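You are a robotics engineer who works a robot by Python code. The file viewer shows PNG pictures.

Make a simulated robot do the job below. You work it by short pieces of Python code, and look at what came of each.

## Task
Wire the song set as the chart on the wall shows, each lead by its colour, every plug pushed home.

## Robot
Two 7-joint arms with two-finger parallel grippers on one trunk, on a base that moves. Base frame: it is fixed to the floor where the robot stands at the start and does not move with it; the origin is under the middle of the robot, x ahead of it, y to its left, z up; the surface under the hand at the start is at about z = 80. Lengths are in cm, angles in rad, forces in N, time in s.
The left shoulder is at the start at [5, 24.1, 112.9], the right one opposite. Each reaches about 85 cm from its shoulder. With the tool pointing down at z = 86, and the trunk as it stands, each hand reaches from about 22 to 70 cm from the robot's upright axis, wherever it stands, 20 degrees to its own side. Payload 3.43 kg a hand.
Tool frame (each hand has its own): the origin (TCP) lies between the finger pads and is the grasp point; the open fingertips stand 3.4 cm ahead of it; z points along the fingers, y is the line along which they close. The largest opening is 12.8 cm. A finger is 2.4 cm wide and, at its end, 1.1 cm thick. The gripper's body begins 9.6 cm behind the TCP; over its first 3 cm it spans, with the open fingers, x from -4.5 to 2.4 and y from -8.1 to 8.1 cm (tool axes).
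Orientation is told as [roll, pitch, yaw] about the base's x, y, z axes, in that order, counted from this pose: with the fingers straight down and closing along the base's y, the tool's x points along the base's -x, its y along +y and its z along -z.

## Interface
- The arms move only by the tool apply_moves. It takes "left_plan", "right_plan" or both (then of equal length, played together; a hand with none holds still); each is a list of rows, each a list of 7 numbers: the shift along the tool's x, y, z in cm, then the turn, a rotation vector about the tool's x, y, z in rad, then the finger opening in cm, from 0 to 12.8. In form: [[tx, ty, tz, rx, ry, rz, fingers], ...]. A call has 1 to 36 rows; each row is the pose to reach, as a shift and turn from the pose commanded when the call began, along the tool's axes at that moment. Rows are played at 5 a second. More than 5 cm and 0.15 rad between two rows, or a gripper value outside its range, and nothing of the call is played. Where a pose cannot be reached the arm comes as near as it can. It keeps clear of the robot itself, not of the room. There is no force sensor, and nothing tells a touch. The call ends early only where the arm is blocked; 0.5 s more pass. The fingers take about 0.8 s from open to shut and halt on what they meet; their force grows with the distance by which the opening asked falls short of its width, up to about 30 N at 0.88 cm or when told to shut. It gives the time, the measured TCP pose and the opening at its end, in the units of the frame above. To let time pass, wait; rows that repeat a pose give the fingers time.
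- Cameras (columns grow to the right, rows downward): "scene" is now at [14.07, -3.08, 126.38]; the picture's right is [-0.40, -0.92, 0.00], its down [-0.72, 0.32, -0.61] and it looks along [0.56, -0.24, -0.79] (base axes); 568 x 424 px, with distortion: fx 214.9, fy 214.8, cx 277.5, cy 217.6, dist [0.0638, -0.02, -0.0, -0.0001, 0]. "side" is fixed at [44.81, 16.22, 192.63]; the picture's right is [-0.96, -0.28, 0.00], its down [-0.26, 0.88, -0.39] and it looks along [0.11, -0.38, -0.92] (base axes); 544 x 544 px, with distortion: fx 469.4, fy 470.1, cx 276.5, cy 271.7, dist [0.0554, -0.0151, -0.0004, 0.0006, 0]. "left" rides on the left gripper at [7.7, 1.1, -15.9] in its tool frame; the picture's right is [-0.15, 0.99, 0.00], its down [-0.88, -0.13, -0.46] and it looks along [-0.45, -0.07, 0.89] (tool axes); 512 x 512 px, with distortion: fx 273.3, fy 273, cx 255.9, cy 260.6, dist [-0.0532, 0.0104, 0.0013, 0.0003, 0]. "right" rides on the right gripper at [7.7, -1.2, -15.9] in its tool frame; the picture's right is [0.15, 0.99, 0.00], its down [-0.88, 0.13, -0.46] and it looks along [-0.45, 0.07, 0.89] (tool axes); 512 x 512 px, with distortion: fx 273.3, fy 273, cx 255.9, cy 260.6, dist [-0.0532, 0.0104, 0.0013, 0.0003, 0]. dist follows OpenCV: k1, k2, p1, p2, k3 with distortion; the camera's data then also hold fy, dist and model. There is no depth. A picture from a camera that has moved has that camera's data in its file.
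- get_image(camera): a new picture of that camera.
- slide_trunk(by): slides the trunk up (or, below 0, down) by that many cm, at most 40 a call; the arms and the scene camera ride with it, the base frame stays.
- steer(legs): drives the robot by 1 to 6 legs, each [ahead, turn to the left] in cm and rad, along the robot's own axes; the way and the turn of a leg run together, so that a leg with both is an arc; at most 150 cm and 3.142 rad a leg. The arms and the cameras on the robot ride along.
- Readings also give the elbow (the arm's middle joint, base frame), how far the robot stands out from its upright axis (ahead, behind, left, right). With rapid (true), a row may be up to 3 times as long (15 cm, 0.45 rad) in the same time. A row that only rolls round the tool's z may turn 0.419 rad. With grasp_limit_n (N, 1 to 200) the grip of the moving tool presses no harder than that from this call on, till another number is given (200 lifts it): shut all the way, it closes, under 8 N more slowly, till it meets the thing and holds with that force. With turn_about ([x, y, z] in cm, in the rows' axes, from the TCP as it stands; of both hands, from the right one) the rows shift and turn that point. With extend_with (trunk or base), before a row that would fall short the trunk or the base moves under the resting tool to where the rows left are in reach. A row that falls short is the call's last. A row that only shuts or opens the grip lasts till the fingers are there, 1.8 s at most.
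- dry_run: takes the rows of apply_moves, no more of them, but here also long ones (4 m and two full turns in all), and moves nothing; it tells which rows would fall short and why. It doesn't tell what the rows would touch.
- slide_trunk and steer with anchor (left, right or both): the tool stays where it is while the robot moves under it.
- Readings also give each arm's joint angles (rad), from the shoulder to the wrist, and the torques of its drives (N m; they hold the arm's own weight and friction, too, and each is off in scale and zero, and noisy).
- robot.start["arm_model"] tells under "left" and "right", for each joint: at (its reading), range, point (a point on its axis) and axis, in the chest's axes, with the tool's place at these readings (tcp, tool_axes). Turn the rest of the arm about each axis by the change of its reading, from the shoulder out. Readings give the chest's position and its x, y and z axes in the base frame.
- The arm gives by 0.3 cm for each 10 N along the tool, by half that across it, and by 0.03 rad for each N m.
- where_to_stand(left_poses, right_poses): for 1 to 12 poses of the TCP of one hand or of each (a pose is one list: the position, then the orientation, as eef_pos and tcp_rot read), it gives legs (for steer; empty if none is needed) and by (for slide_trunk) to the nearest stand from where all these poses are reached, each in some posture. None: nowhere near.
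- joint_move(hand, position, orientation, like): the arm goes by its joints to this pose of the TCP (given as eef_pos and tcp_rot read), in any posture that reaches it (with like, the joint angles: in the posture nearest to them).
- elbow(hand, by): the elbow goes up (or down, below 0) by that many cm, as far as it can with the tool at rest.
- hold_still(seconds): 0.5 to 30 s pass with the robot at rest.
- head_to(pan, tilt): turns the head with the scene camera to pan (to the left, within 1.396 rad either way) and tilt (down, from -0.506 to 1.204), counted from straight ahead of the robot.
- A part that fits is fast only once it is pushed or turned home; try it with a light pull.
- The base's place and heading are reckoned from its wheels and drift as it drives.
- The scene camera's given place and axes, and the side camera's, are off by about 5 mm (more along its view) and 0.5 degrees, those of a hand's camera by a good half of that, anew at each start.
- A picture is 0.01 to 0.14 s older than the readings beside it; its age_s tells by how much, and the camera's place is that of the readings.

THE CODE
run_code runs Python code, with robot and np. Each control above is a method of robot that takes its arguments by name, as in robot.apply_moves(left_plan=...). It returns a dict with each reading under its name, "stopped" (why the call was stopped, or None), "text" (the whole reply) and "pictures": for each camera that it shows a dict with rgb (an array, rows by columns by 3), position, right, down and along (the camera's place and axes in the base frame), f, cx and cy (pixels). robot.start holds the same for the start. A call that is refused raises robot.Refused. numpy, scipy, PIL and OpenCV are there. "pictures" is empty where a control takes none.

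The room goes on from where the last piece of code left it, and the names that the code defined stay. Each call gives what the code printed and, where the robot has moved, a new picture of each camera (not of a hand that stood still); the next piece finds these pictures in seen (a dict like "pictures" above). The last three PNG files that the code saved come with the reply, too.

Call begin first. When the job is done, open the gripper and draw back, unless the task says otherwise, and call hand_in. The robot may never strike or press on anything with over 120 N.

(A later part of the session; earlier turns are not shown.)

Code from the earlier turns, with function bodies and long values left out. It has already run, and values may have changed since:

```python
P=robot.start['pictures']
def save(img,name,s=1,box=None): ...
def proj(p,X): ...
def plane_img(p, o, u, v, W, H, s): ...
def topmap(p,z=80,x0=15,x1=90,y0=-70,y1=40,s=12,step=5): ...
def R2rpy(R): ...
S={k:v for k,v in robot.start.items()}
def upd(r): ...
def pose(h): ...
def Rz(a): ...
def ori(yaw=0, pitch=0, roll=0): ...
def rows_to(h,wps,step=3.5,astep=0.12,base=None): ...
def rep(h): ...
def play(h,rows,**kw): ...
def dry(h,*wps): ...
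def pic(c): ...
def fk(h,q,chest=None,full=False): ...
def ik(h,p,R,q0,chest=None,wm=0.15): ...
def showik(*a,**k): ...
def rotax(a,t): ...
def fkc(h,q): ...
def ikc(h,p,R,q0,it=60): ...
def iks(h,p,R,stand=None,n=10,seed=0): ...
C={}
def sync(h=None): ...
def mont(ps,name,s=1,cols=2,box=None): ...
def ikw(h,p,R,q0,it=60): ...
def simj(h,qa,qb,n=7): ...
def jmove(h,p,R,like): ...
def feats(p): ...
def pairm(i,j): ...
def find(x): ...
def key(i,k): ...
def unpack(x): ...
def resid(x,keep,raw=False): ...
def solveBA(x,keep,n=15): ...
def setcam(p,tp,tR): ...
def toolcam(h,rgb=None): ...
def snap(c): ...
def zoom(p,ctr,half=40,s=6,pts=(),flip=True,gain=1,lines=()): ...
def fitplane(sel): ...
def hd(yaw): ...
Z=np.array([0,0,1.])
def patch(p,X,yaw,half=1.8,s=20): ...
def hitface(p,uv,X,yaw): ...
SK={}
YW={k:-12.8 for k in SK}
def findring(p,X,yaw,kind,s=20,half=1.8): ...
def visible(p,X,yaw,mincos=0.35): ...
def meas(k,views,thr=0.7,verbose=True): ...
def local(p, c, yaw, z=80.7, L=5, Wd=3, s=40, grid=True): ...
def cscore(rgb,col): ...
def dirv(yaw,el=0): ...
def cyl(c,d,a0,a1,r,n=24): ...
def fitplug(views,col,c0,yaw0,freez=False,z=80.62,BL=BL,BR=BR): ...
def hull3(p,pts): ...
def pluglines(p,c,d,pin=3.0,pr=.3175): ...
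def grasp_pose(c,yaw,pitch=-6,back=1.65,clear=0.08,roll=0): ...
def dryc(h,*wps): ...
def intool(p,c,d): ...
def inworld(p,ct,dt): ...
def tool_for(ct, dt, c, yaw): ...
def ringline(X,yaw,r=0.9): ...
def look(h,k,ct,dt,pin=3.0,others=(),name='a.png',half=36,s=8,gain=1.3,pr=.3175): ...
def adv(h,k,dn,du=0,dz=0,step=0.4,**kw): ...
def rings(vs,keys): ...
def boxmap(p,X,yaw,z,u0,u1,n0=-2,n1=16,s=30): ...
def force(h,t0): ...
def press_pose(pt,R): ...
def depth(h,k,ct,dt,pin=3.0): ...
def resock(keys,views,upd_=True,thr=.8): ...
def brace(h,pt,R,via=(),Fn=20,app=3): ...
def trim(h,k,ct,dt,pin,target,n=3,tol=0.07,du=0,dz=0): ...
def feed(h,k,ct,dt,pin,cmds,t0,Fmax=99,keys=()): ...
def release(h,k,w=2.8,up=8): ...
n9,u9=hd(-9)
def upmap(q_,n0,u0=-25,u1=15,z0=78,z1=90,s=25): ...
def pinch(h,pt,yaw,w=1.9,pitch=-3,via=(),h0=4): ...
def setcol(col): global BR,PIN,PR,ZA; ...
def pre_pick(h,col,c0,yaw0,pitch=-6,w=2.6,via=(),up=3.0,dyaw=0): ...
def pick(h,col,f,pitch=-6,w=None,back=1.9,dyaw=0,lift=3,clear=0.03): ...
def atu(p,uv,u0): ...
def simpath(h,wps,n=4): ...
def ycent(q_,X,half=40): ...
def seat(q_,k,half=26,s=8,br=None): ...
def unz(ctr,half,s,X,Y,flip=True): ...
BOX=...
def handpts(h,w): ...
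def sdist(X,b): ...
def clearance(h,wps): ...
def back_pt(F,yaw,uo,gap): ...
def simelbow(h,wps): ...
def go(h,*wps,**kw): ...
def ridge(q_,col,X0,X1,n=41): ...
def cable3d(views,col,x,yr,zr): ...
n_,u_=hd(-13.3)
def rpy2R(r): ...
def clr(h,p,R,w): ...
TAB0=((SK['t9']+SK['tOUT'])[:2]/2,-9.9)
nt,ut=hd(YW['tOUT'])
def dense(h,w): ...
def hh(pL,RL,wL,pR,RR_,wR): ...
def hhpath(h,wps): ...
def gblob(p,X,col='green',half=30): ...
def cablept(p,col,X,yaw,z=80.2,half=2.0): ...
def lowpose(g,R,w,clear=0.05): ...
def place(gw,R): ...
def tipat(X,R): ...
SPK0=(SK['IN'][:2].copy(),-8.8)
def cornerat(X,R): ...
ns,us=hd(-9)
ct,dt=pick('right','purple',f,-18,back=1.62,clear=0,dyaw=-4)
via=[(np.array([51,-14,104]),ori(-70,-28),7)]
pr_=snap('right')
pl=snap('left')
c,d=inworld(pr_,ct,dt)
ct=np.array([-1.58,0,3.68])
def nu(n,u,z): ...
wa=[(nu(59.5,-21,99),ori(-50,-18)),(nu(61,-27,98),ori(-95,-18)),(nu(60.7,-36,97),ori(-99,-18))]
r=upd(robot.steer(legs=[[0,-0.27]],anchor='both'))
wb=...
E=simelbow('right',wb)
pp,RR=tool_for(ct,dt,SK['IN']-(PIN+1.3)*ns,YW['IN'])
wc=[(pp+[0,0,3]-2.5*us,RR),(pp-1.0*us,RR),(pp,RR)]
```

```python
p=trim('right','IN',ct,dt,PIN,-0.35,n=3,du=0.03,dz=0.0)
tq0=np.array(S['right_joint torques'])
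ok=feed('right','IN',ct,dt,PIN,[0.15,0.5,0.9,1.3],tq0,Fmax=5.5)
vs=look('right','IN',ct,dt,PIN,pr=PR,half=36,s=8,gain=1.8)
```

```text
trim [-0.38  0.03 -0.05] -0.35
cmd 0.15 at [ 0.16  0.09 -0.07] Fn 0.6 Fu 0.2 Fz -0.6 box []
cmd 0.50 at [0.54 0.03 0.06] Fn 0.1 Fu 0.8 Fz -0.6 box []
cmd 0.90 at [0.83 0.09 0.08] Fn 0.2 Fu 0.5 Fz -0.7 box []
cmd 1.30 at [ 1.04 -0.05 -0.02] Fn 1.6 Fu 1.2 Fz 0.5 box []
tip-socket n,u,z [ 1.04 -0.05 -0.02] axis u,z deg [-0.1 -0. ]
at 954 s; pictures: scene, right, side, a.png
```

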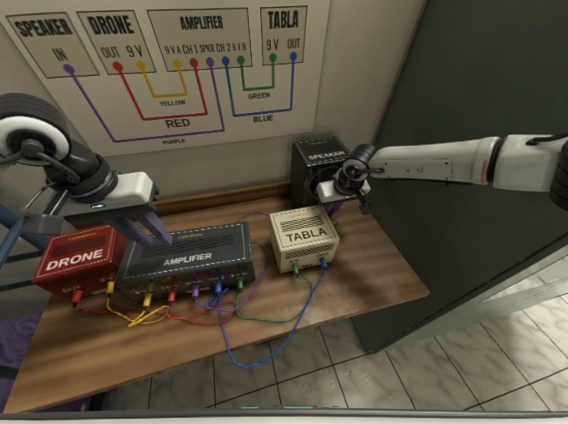

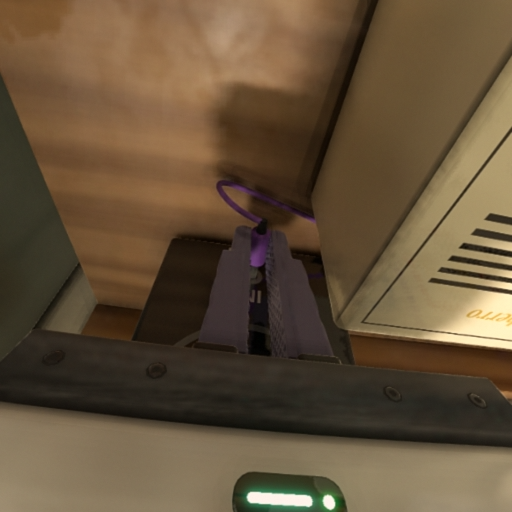

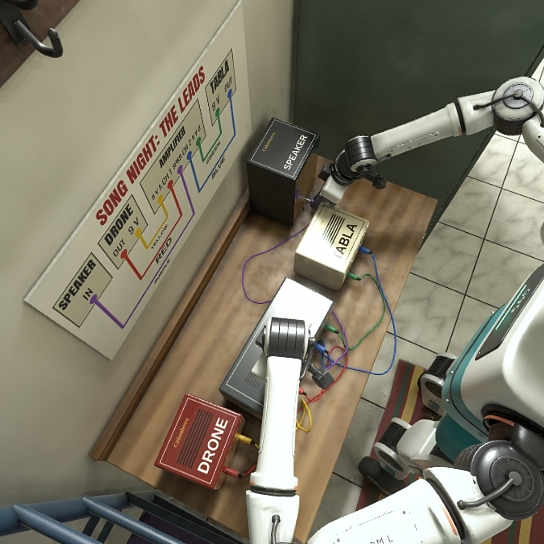

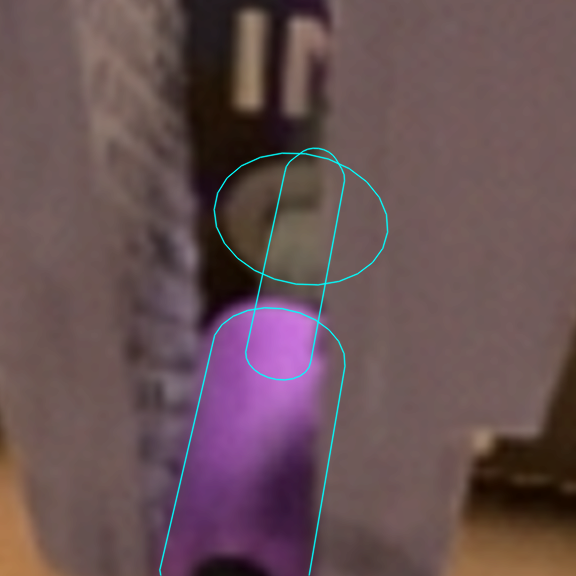

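```python
ok=feed('right','IN',ct,dt,PIN,[2.0,2.6,3.1,3.5,3.85,4.15,4.4],tq0,Fmax=17.5)
vs=look('right','IN',ct,dt,PIN,pr=PR,half=36,s=8,gain=2.0)
print(S['right_gripper_width'])
```

```text
cmd 2.00 at [ 1.7  -0.02  0.03] Fn 4.0 Fu 1.4 Fz -0.7 box []
cmd 2.60 at [ 1.99  0.   -0.12] Fn 11.1 Fu 0.6 Fz -1.8 box []
cmd 3.10 at [ 2.46  0.01 -0.09] Fn 10.1 Fu 1.1 Fz -1.9 box []
cmd 3.50 at [ 2.88 -0.01 -0.15] Fn 10.6 Fu 0.7 Fz -2.3 box []
cmd 3.85 at [ 3.01  0.03 -0.16] Fn 15.9 Fu 0.3 Fz -3.8 box []
cmd 4.15 at [ 2.94  0.06 -0.08] Fn 21.2 Fu 0.8 Fz -5.1 box []
tip-socket n,u,z [ 2.94  0.06 -0.08] axis u,z deg [-0.1 -1.7]
1.24
at 958 s; pictures: scene, right, side, a.png
```

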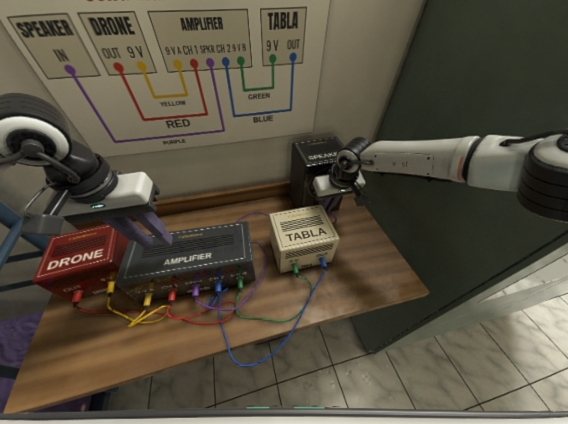

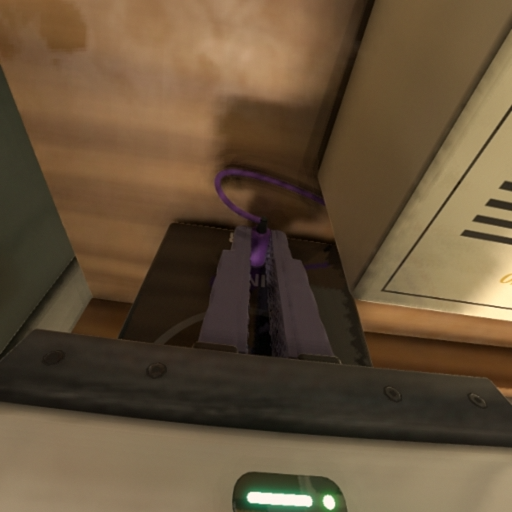

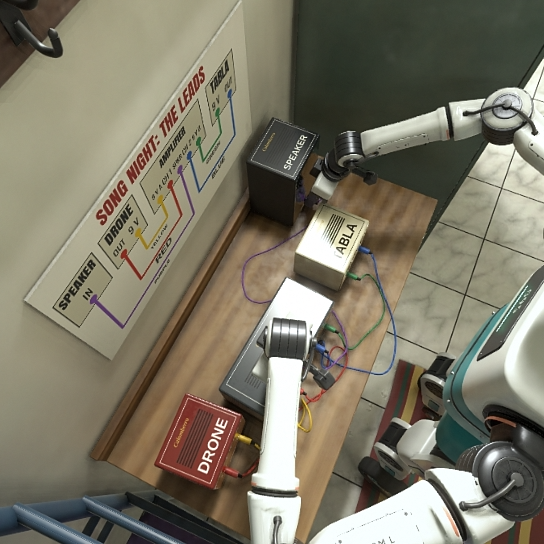

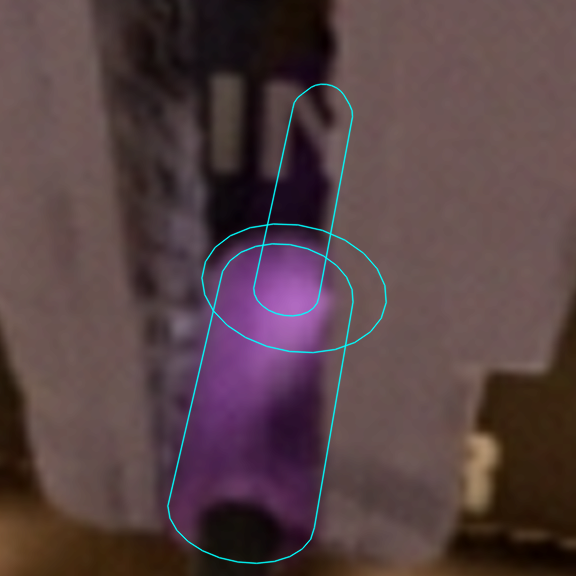

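```python
feed('right','IN',ct,dt,PIN,[3.4,2.7,3.1],tq0,Fmax=30)
go('right',(None,None,2.3),check=False,hold=1,quiet=True)
p1=C['right'][0].copy()
go('right',(p1-1.0*ns+[0,0,2.5]-0.2*us,None),(p1-3*ns+[0,0,5]-1.0*us,None),step=1.0,check=False,quiet=True)
go('right',(p1-5*ns+[0,0,6]-2.0*us,None,4.5),quiet=True);v1=snap('right')
go('right',(p1-3*ns+[0,0,15]-1.0*us,ori(-9,-8),5),quiet=True);v2=snap('right')
save(np.hstack([seat(q_,'IN',half=30) for q_ in(v1,v2)]),'a.png')
save(np.hstack([boxmap(q_,SK['IN'],YW['IN'],80.3,-8,10,-10,4,s=36) for q_ in (v1,v2)]),'b.png')
```

```text
cmd 3.40 at [ 2.93  0.05 -0.07] Fn 10.5 Fu 0.7 Fz -3.5 box []
cmd 2.70 at [2.91 0.06 0.06] Fn -5.9 Fu 1.0 Fz 2.2 box []
cmd 3.10 at [ 2.92 -0.    0.04] Fn 1.7 Fu 0.2 Fz -1.5 box []
at 965 s; pictures: scene, right, side, a.png, b.png
```

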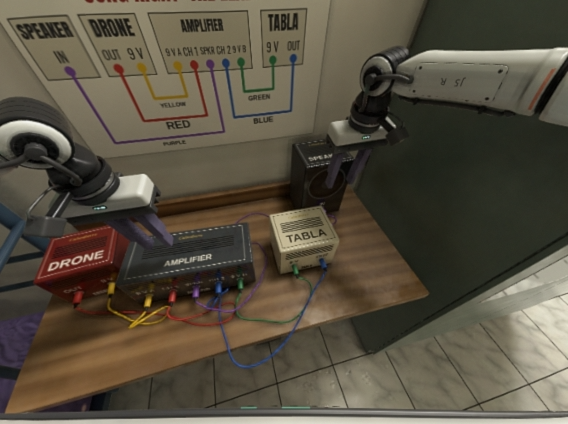

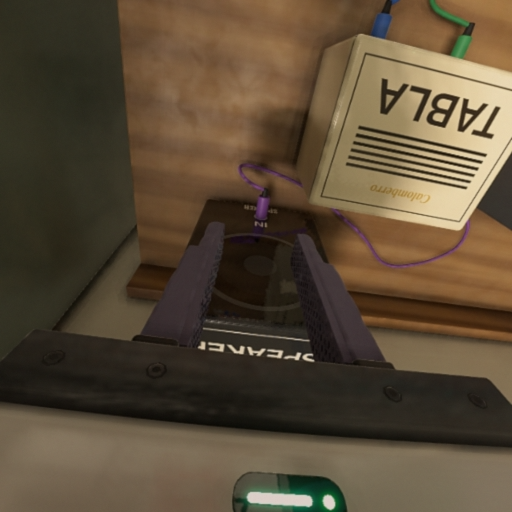

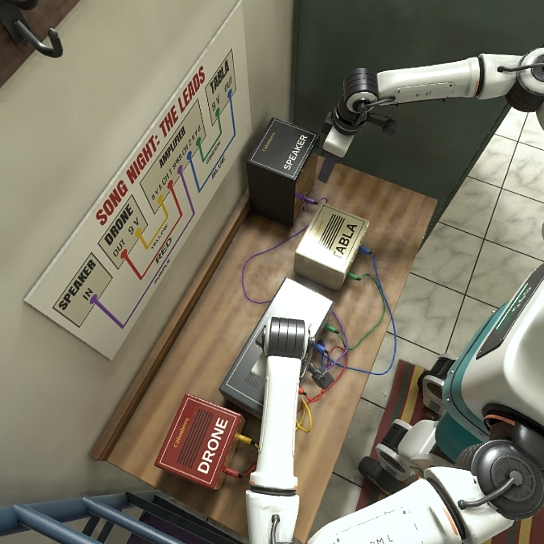

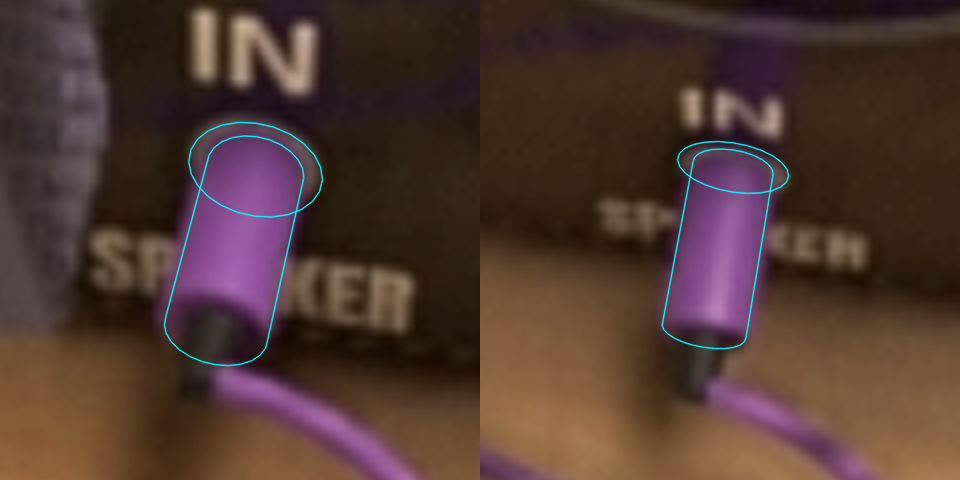

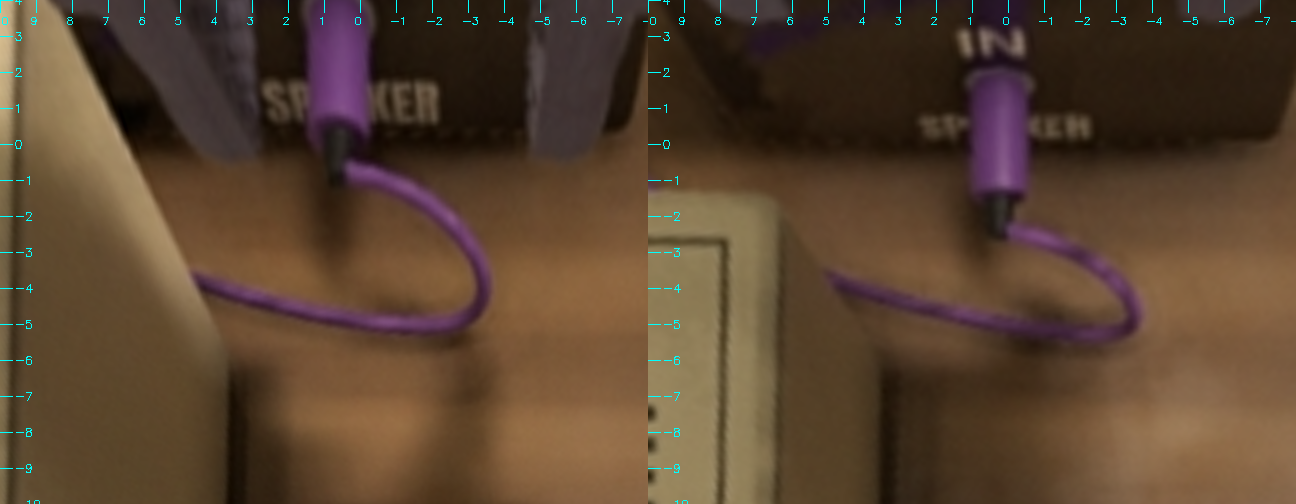

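```python
Rp=ori(-99.9,-7,0)
c_l=np.r_[BOX['tabla'][0],83.0]+6.5*nt+7.85*ut
st=tipat(c_l+2.2*ut,Rp);print(st[0],clr('right',*st,6))
go('left',(np.array([52,1,101]),ori(-15,-6,-3),3),quiet=True)
wps=[(np.array([47,-42,103]),ori(-50,-7),6),(st[0]+[0,0,14],Rp,6),(st[0]+[0,0,5],Rp),st]
d=hhpath('right',wps);print(d,dryc('right',*wps),{k:round(v,1) for k,v in clearance('right',wps).items() if v<6})
if d>1:
    go('right',*wps[:3],step=2.0);p=snap('right')
    save(boxmap(p,BOX['tabla'][0],-9.9,80.3,2,18,-3,16,s=36),'b.png')
```

```text
[ 48.5199 -28.2315  86.3747] {'amp': 1.96, 'tabla': 1.01, 'table': np.float64(2.85)}
8.8 every row is in reach {'amp': np.float64(2.0), 'tabla': np.float64(1.0), 'spk': np.float64(4.1), 'table': np.float64(3.7)}
right pos [ 48.45 -28.13  91.39] rpy [ -0.06  -7.16 -99.92] w 6.04 q [ 1.75 -0.15 -2.14  1.16 -1.21  1.22 -0.62] elb [27.58, -42.51, 127.58] t 970.1
at 970 s; pictures: scene, right, left, side, b.png
```

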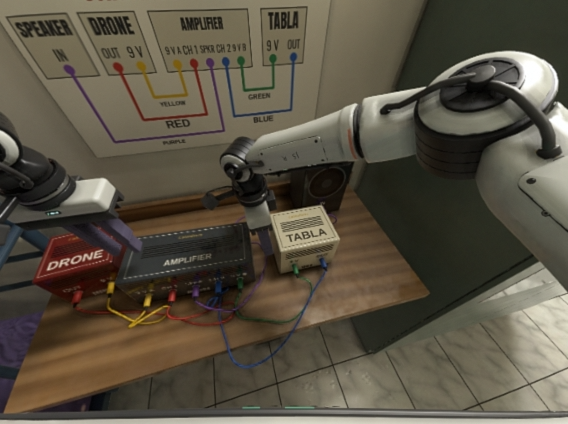

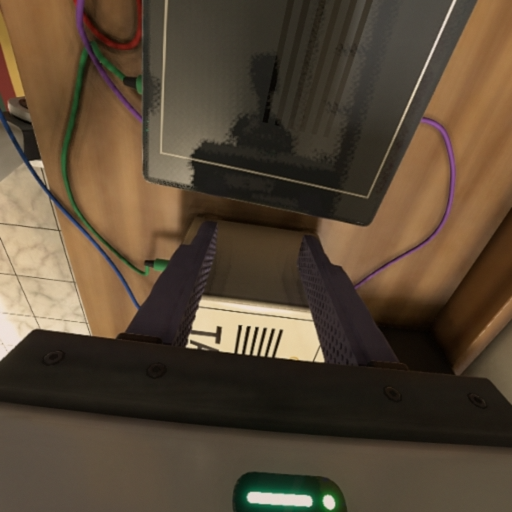

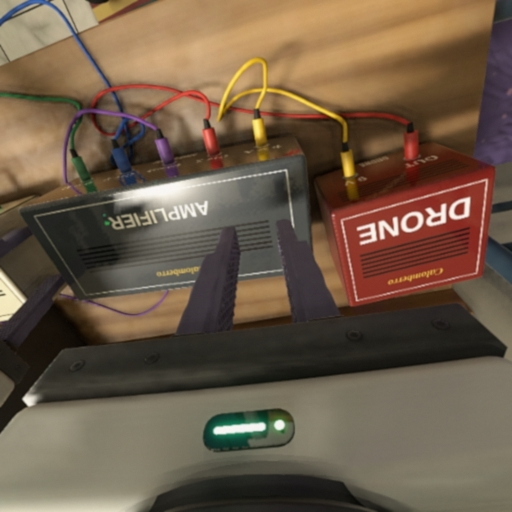

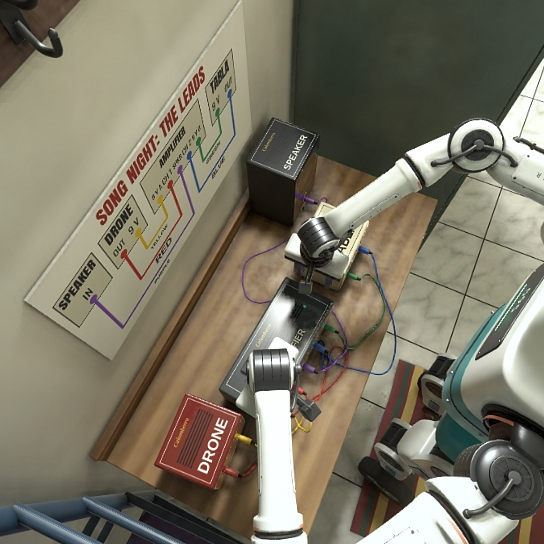

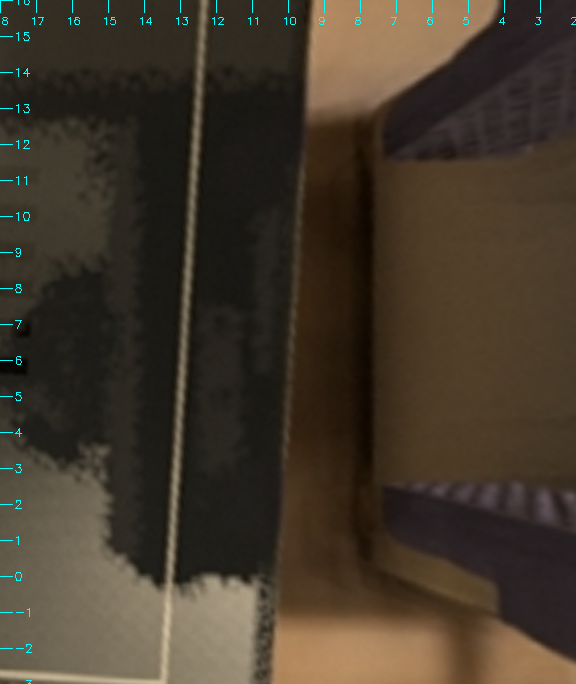

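```python
go('right',st,step=1.0,quiet=True)
tq0=np.array(S['right_joint torques'])
go('right',(C['right'][0]-1.0*ut,None),step=.4,check=False,quiet=True)
for i in range(7):
    go('right',(C['right'][0]-1.2*ut-0.03*nt,None),step=.3,check=False,quiet=True);F=force('right',tq0)
    print(np.round([(pose('right')[0]-st[0])@nt,(pose('right')[0]-st[0])@ut+1],2),'F n,u,z',np.round([F@nt,F@ut,F[2]],1))
    if -F@ut>16: break
ps=snap('side');p=snap('right')
save(np.hstack([boxmap(q_,TAB0[0],TAB0[1],92.1,-10,14,-5,18,s=24) for q_ in(p,ps)]),'b.png')
```

```text
[-0.18 -0.26] F n,u,z [  0.5 -10.6  -1.1]
[-0.18 -1.66] F n,u,z [  0.4 -10.6  -0.7]
[-0.3  -2.69] F n,u,z [  0.4 -10.9  -0.1]
[-0.24 -3.96] F n,u,z [  0.4 -10.5  -0.3]
[-0.2  -5.33] F n,u,z [  0.2 -10.3  -0.2]
[-0.43 -6.44] F n,u,z [  0.3 -10.6   0. ]
[-0.25 -7.56] F n,u,z [  0.4 -10.6  -0. ]
at 983 s; pictures: scene, right, side, b.png
```

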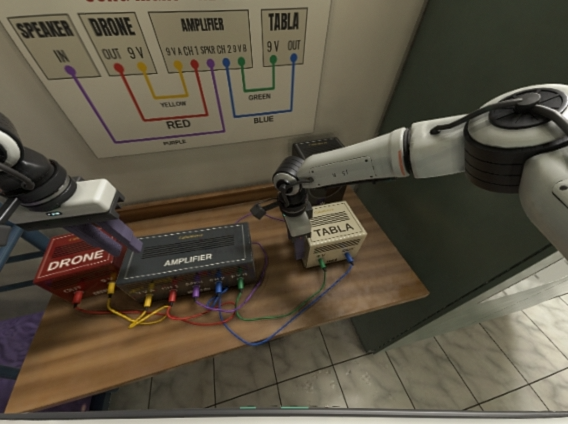

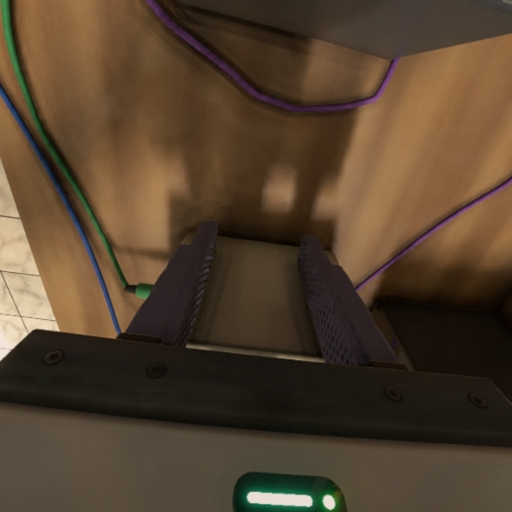

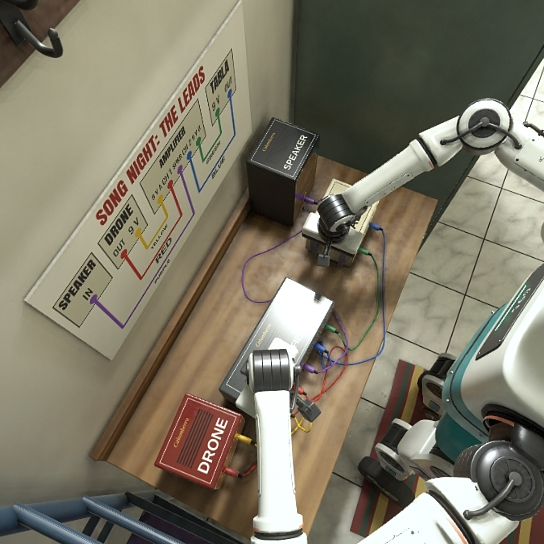

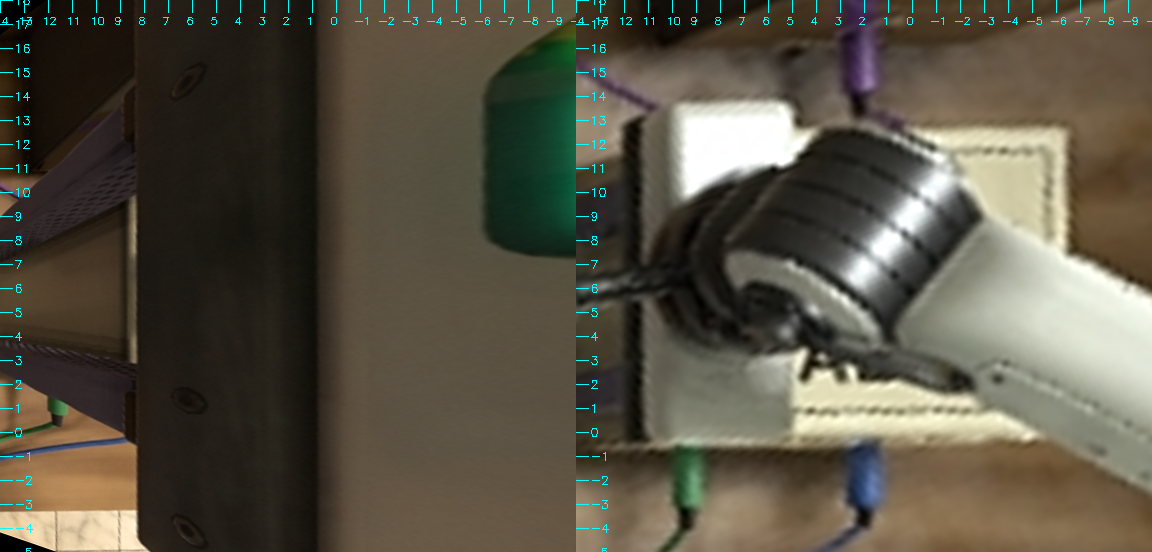

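```python
go('right',(C['right'][0]-0.65*ut,None),step=.3,check=False,quiet=True);print(force('right',tq0))
go('right',(C['right'][0]+2.8*ut,None),step=.7,check=False,quiet=True)
BOX['tabla'][0]=TAB0[0].copy()
go('right',(C['right'][0]+[0,0,14],None),quiet=True)
go('right',(np.array([44,-42,102]),ori(-50,-6),9),(np.array([43,-46,101]),ori(-10,-6),9),quiet=True);v1=snap('right')
go('right',(np.array([53,-49.5,109]),ori(-9,2),9),quiet=True);v2=snap('right')
ps=snap('side')
save(np.hstack([boxmap(q_,TAB0[0],TAB0[1],92.1,-10,10,-3,16,s=24) for q_ in(v1,ps,P['side'])]),'a.png')
save(np.hstack([seat(v1,'t9',half=30,br=.55),seat(v1,'tOUT',half=30),seat(v2,'IN',half=30)]),'b.png')
```

```text
[ -1.6 -10.5   0.4]
at 992 s; pictures: scene, right, side, a.png, b.png
```

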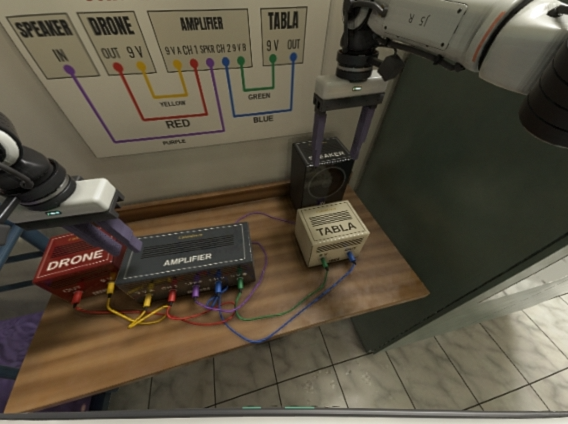

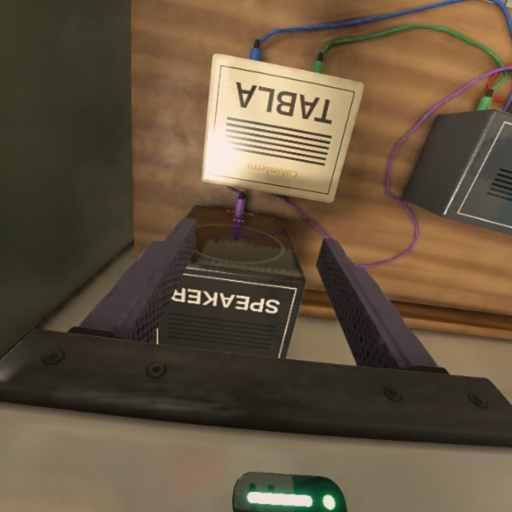

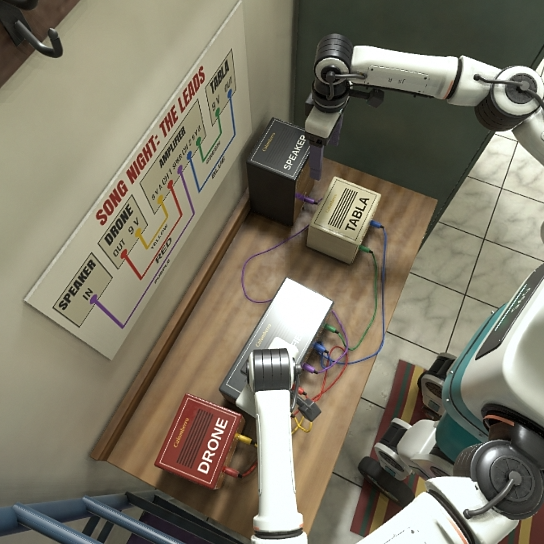

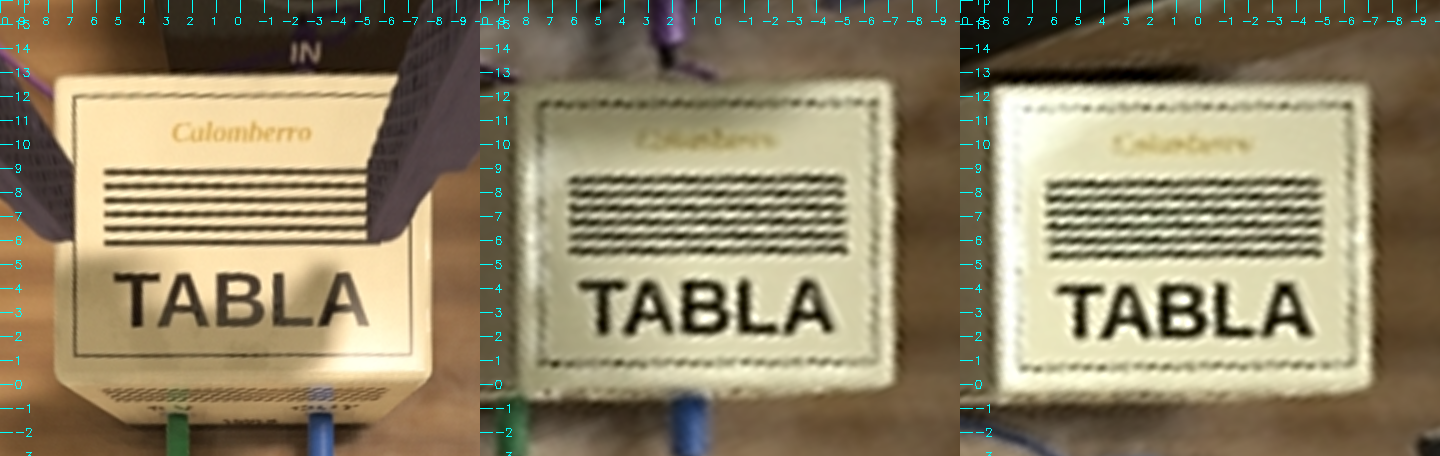

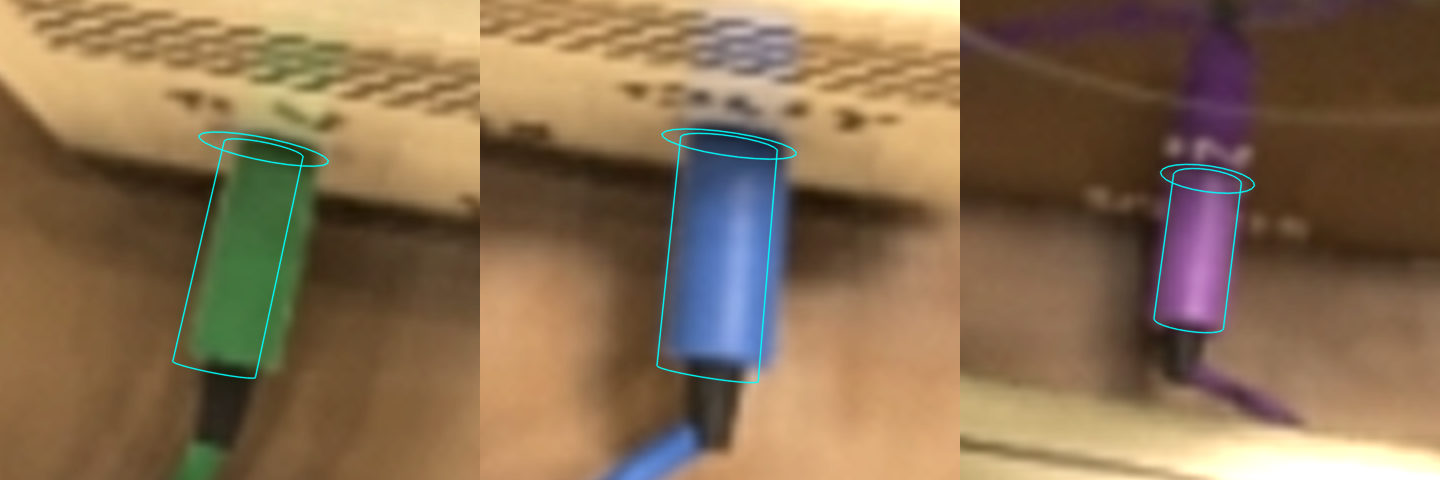

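```python
go('right',(np.array([48,-40,108]),ori(-12,-2),9),(np.array([46,-30,103]),ori(-13,-4),9),quiet=True)
r=upd(robot.steer(legs=[[0,0.27]],anchor='both'));sync()
go('left',(np.array([55,4,100]),ori(-8,-4,0),9),quiet=True);pl=snap('left')
go('right',(np.array([47,-17,100]),ori(-13,-4),9),quiet=True);pr_=snap('right')
nd,ud=hd(-4.5)
SK['d9']=np.r_[55.73,14.16,84.0]-3.5*ud;SK['dOUT']=np.r_[55.73,14.16,84.0]+3.5*ud;YW['d9']=YW['dOUT']=-4.5
def crop(q_,k,half=26,s=7): return zoom(q_,proj(q_,SK[k]-1.2*hd(YW[k])[0])[0],half,s,gain=1.4)
save(np.vstack([np.hstack([crop(pl,k) for k in('dOUT','d9','A','CH1')]),np.hstack([crop(pr_,k) for k in('CH1','SPKR','CH2','B')])]),'a.png')
```

```text
at 1000 s; pictures: scene, right, left, side, a.png
```

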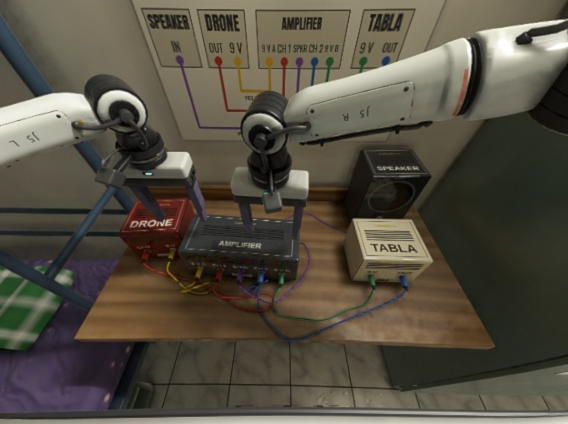

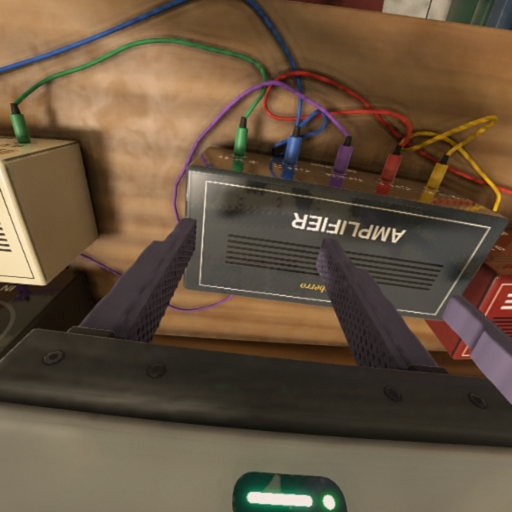

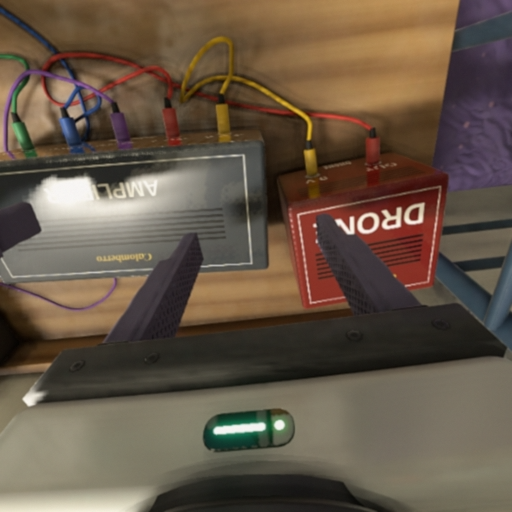

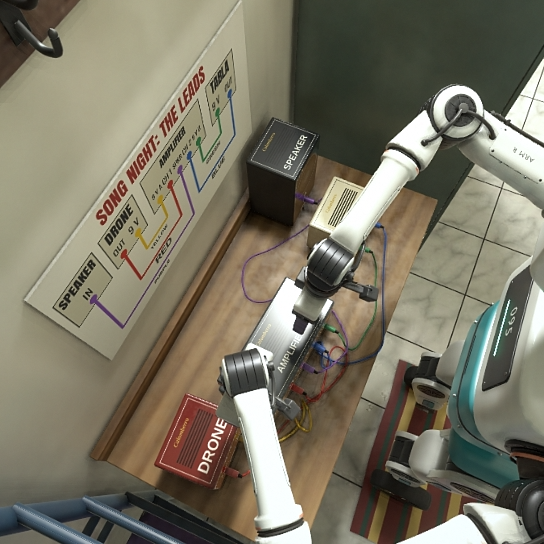

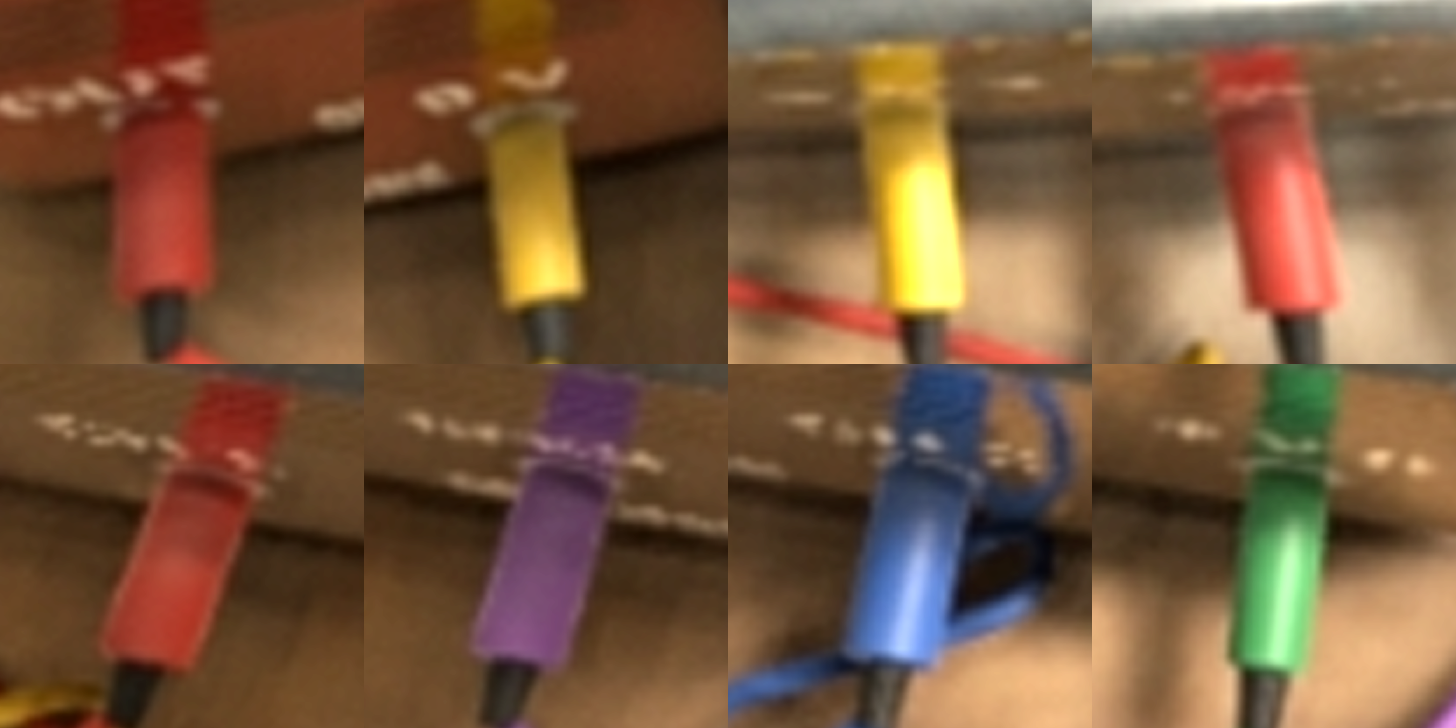

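```python
go('left',(np.array([56,8,101]),ori(-8,-4,0),9),quiet=True,emin=8.5)
RR=ori(-13.3,-2);cam=np.array([7.7,-1.2,-15.9])
outs=[]
for k in('CH2',):
    tgt=np.r_[SK[k][:2],0]-1.0*n_+2.0*u_;pp=tgt-np.r_[(RR@cam)[:2],0]+96.5*Z
    wps=[(pp,RR,5)];d=hhpath('right',wps);print(d)
    if d>1: go('right',*wps,quiet=True);pr_=snap('right')
save(np.hstack([zoom(pr_,proj(pr_,SK[k]-0.8*n_)[0],16,9,gain=1.6) for k in('A','CH1','SPKR','CH2','B')]),'a.png')
```

```text
5.0
at 1002 s; pictures: scene, right, left, side, a.png
```

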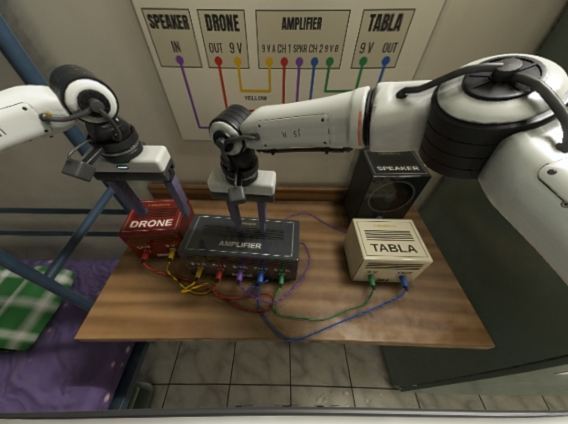

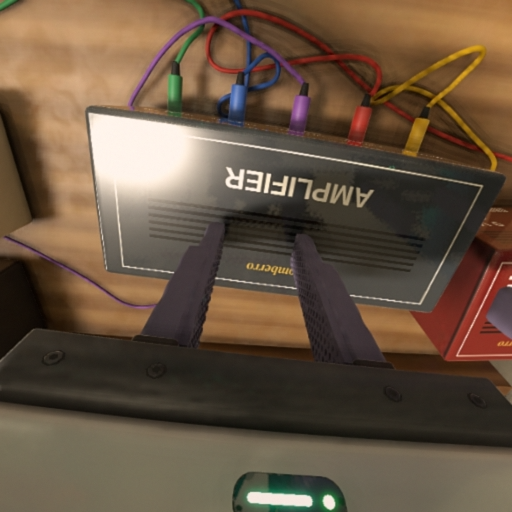

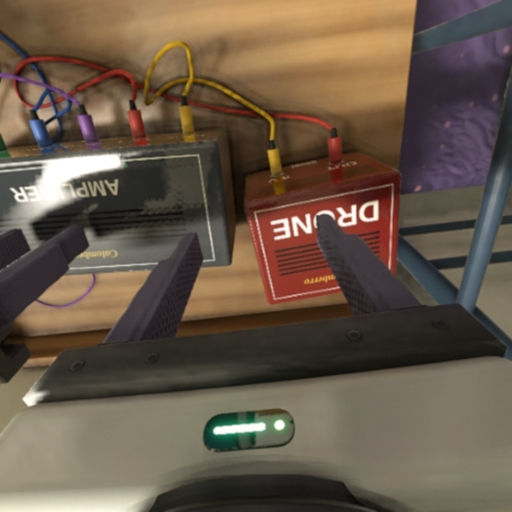

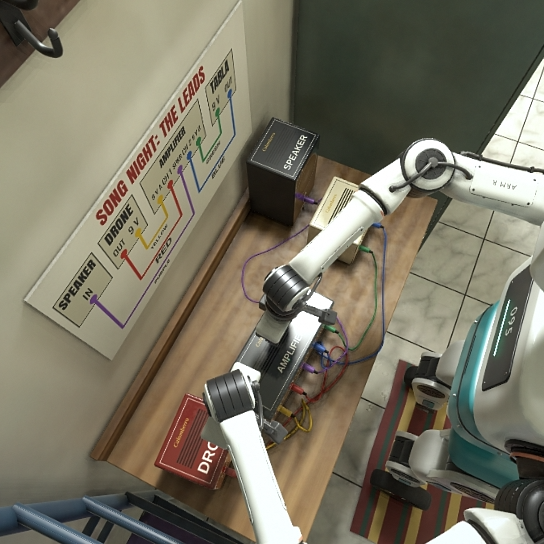

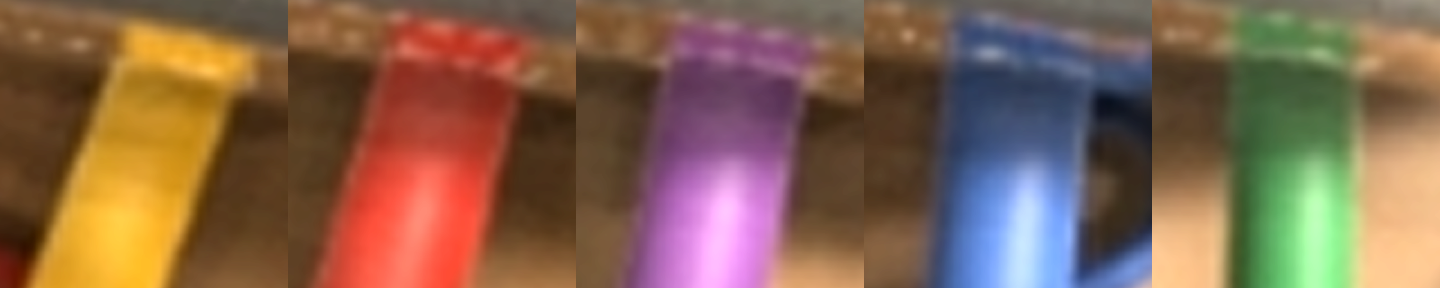

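```python
go('right',(np.array([51,-14,103]),None,8),(np.array([47,-26,105]),ori(-12,-4),8),quiet=True)
go('left',(np.array([54,3,103]),ori(-8,-4,0),8),quiet=True,emin=8.5)
r=upd(robot.steer(legs=[[-16,0]]));sync();print(r['stopped'],S['robot x, y, heading'])
upd(robot.hold_still(seconds=3))
ps=snap('side');pc=snap('scene')
def pair(X,yaw,z,u0,u1): return np.vstack([boxmap(q_,X,yaw,z,u0,u1,-4,19,s=14) for q_ in(P['side'],ps)])
save(np.hstack([pair(np.array([55.73,14.16]),-4.5,92.05,-12,13),pair(BOX['amp'][0],-13.3,91.55,-17,17),pair(TAB0[0],-9.9,92.1,-10,11),pair(SPK0[0],-8.8,101.5,-10,10)]),'a.png')
save(zoom(pc,(300,150),150,3,flip=False)[:, :],'b.png')
rep('left');rep('right')
```

```text
None [-13.2, -9.81, -0.146]
left pos [ 37.87   4.94 102.99] rpy [ 0.29 -3.84 -8.25] w 7.98 q [ 1.56  0.8  -1.45  1.74 -1.61  1.65 -2.2 ] elb [20.68, 30.66, 123.05] t 1009.8
right pos [ 30.8  -23.91 104.96] rpy [ -0.11  -4.13 -12.38] w 8.03 q [ 1.98  0.39 -1.91  1.7  -1.28  1.34 -1.84] elb [13.37, -48.76, 134.17] t 1009.8
at 1010 s; pictures: scene, right, left, side, a.png, b.png
```

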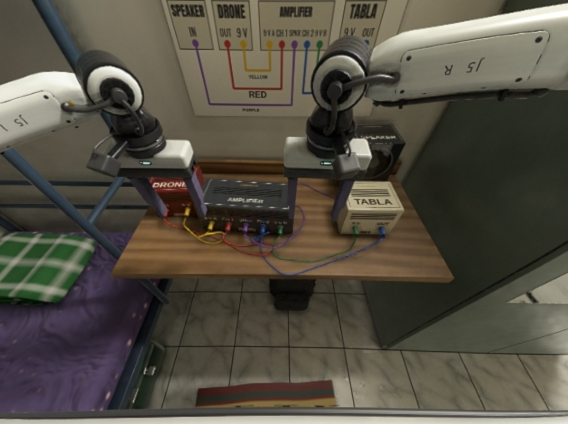

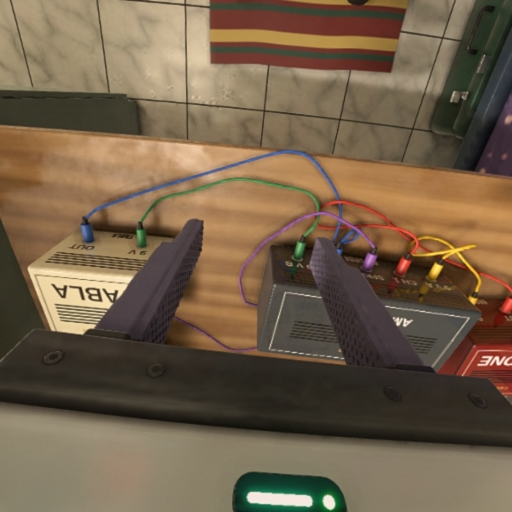

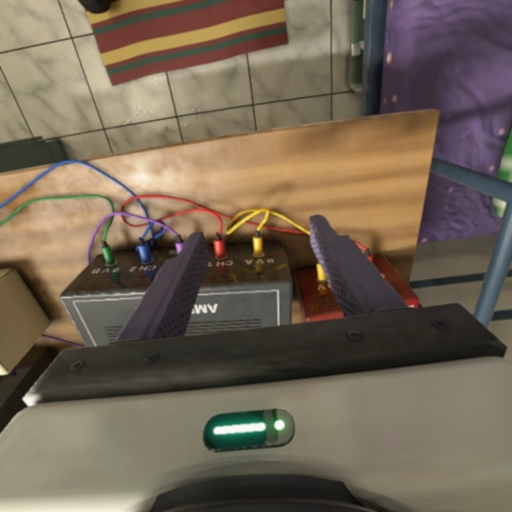

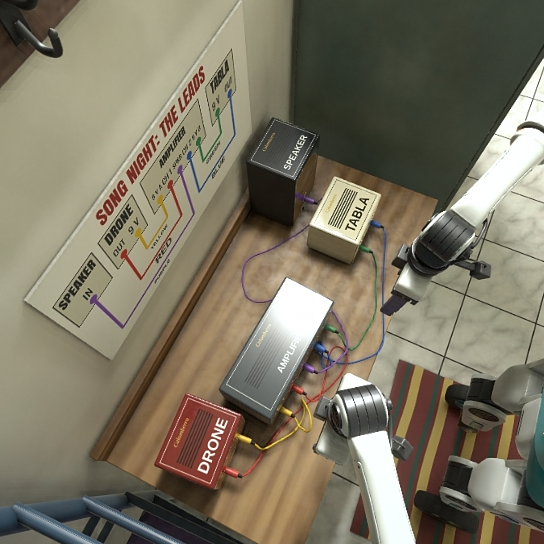

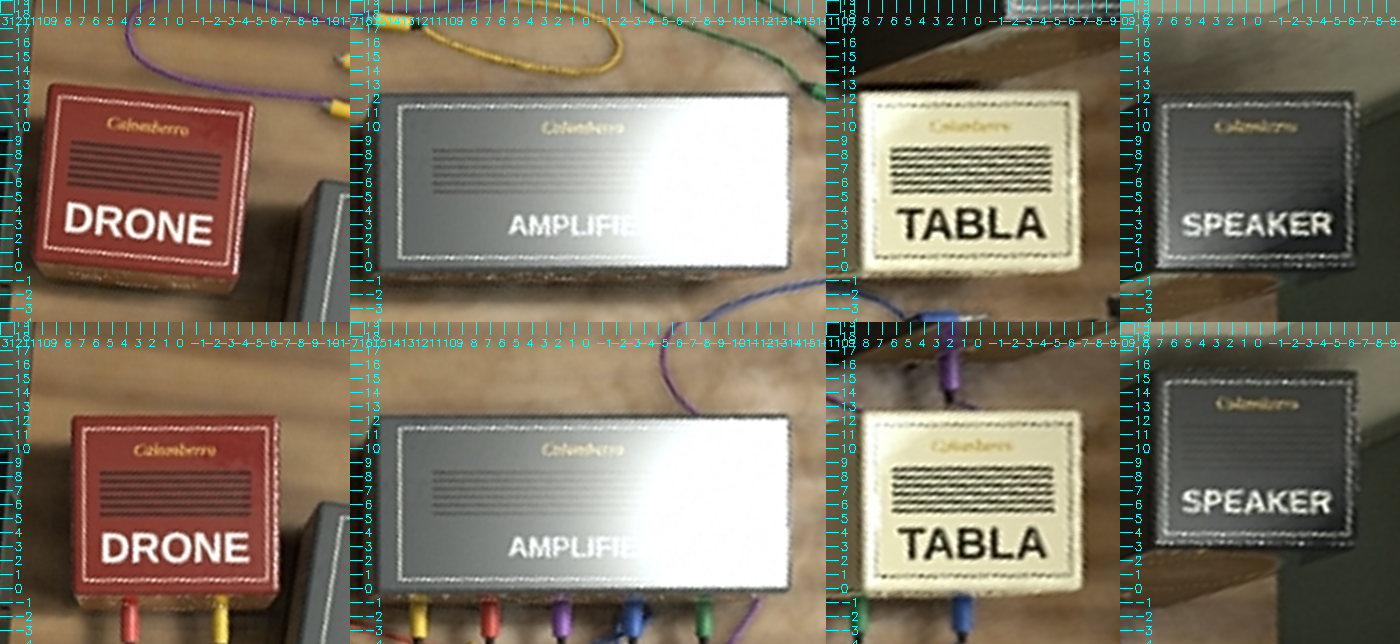

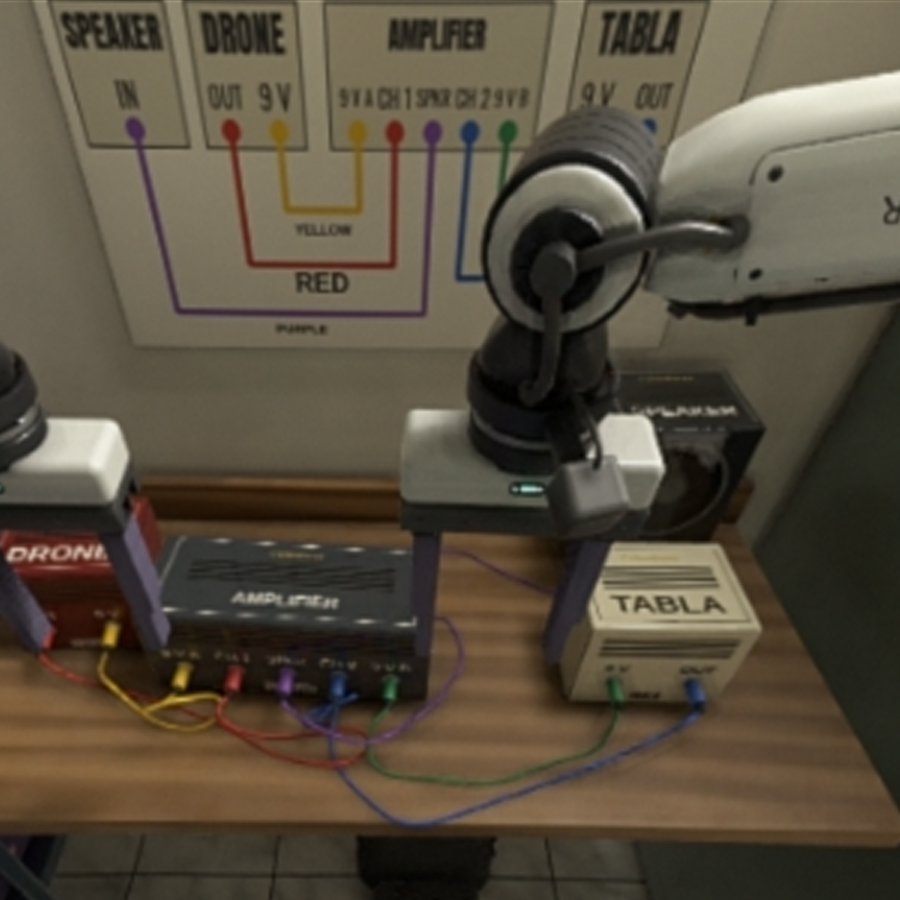

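Request:
hand_in()

```text
Handed in.
```

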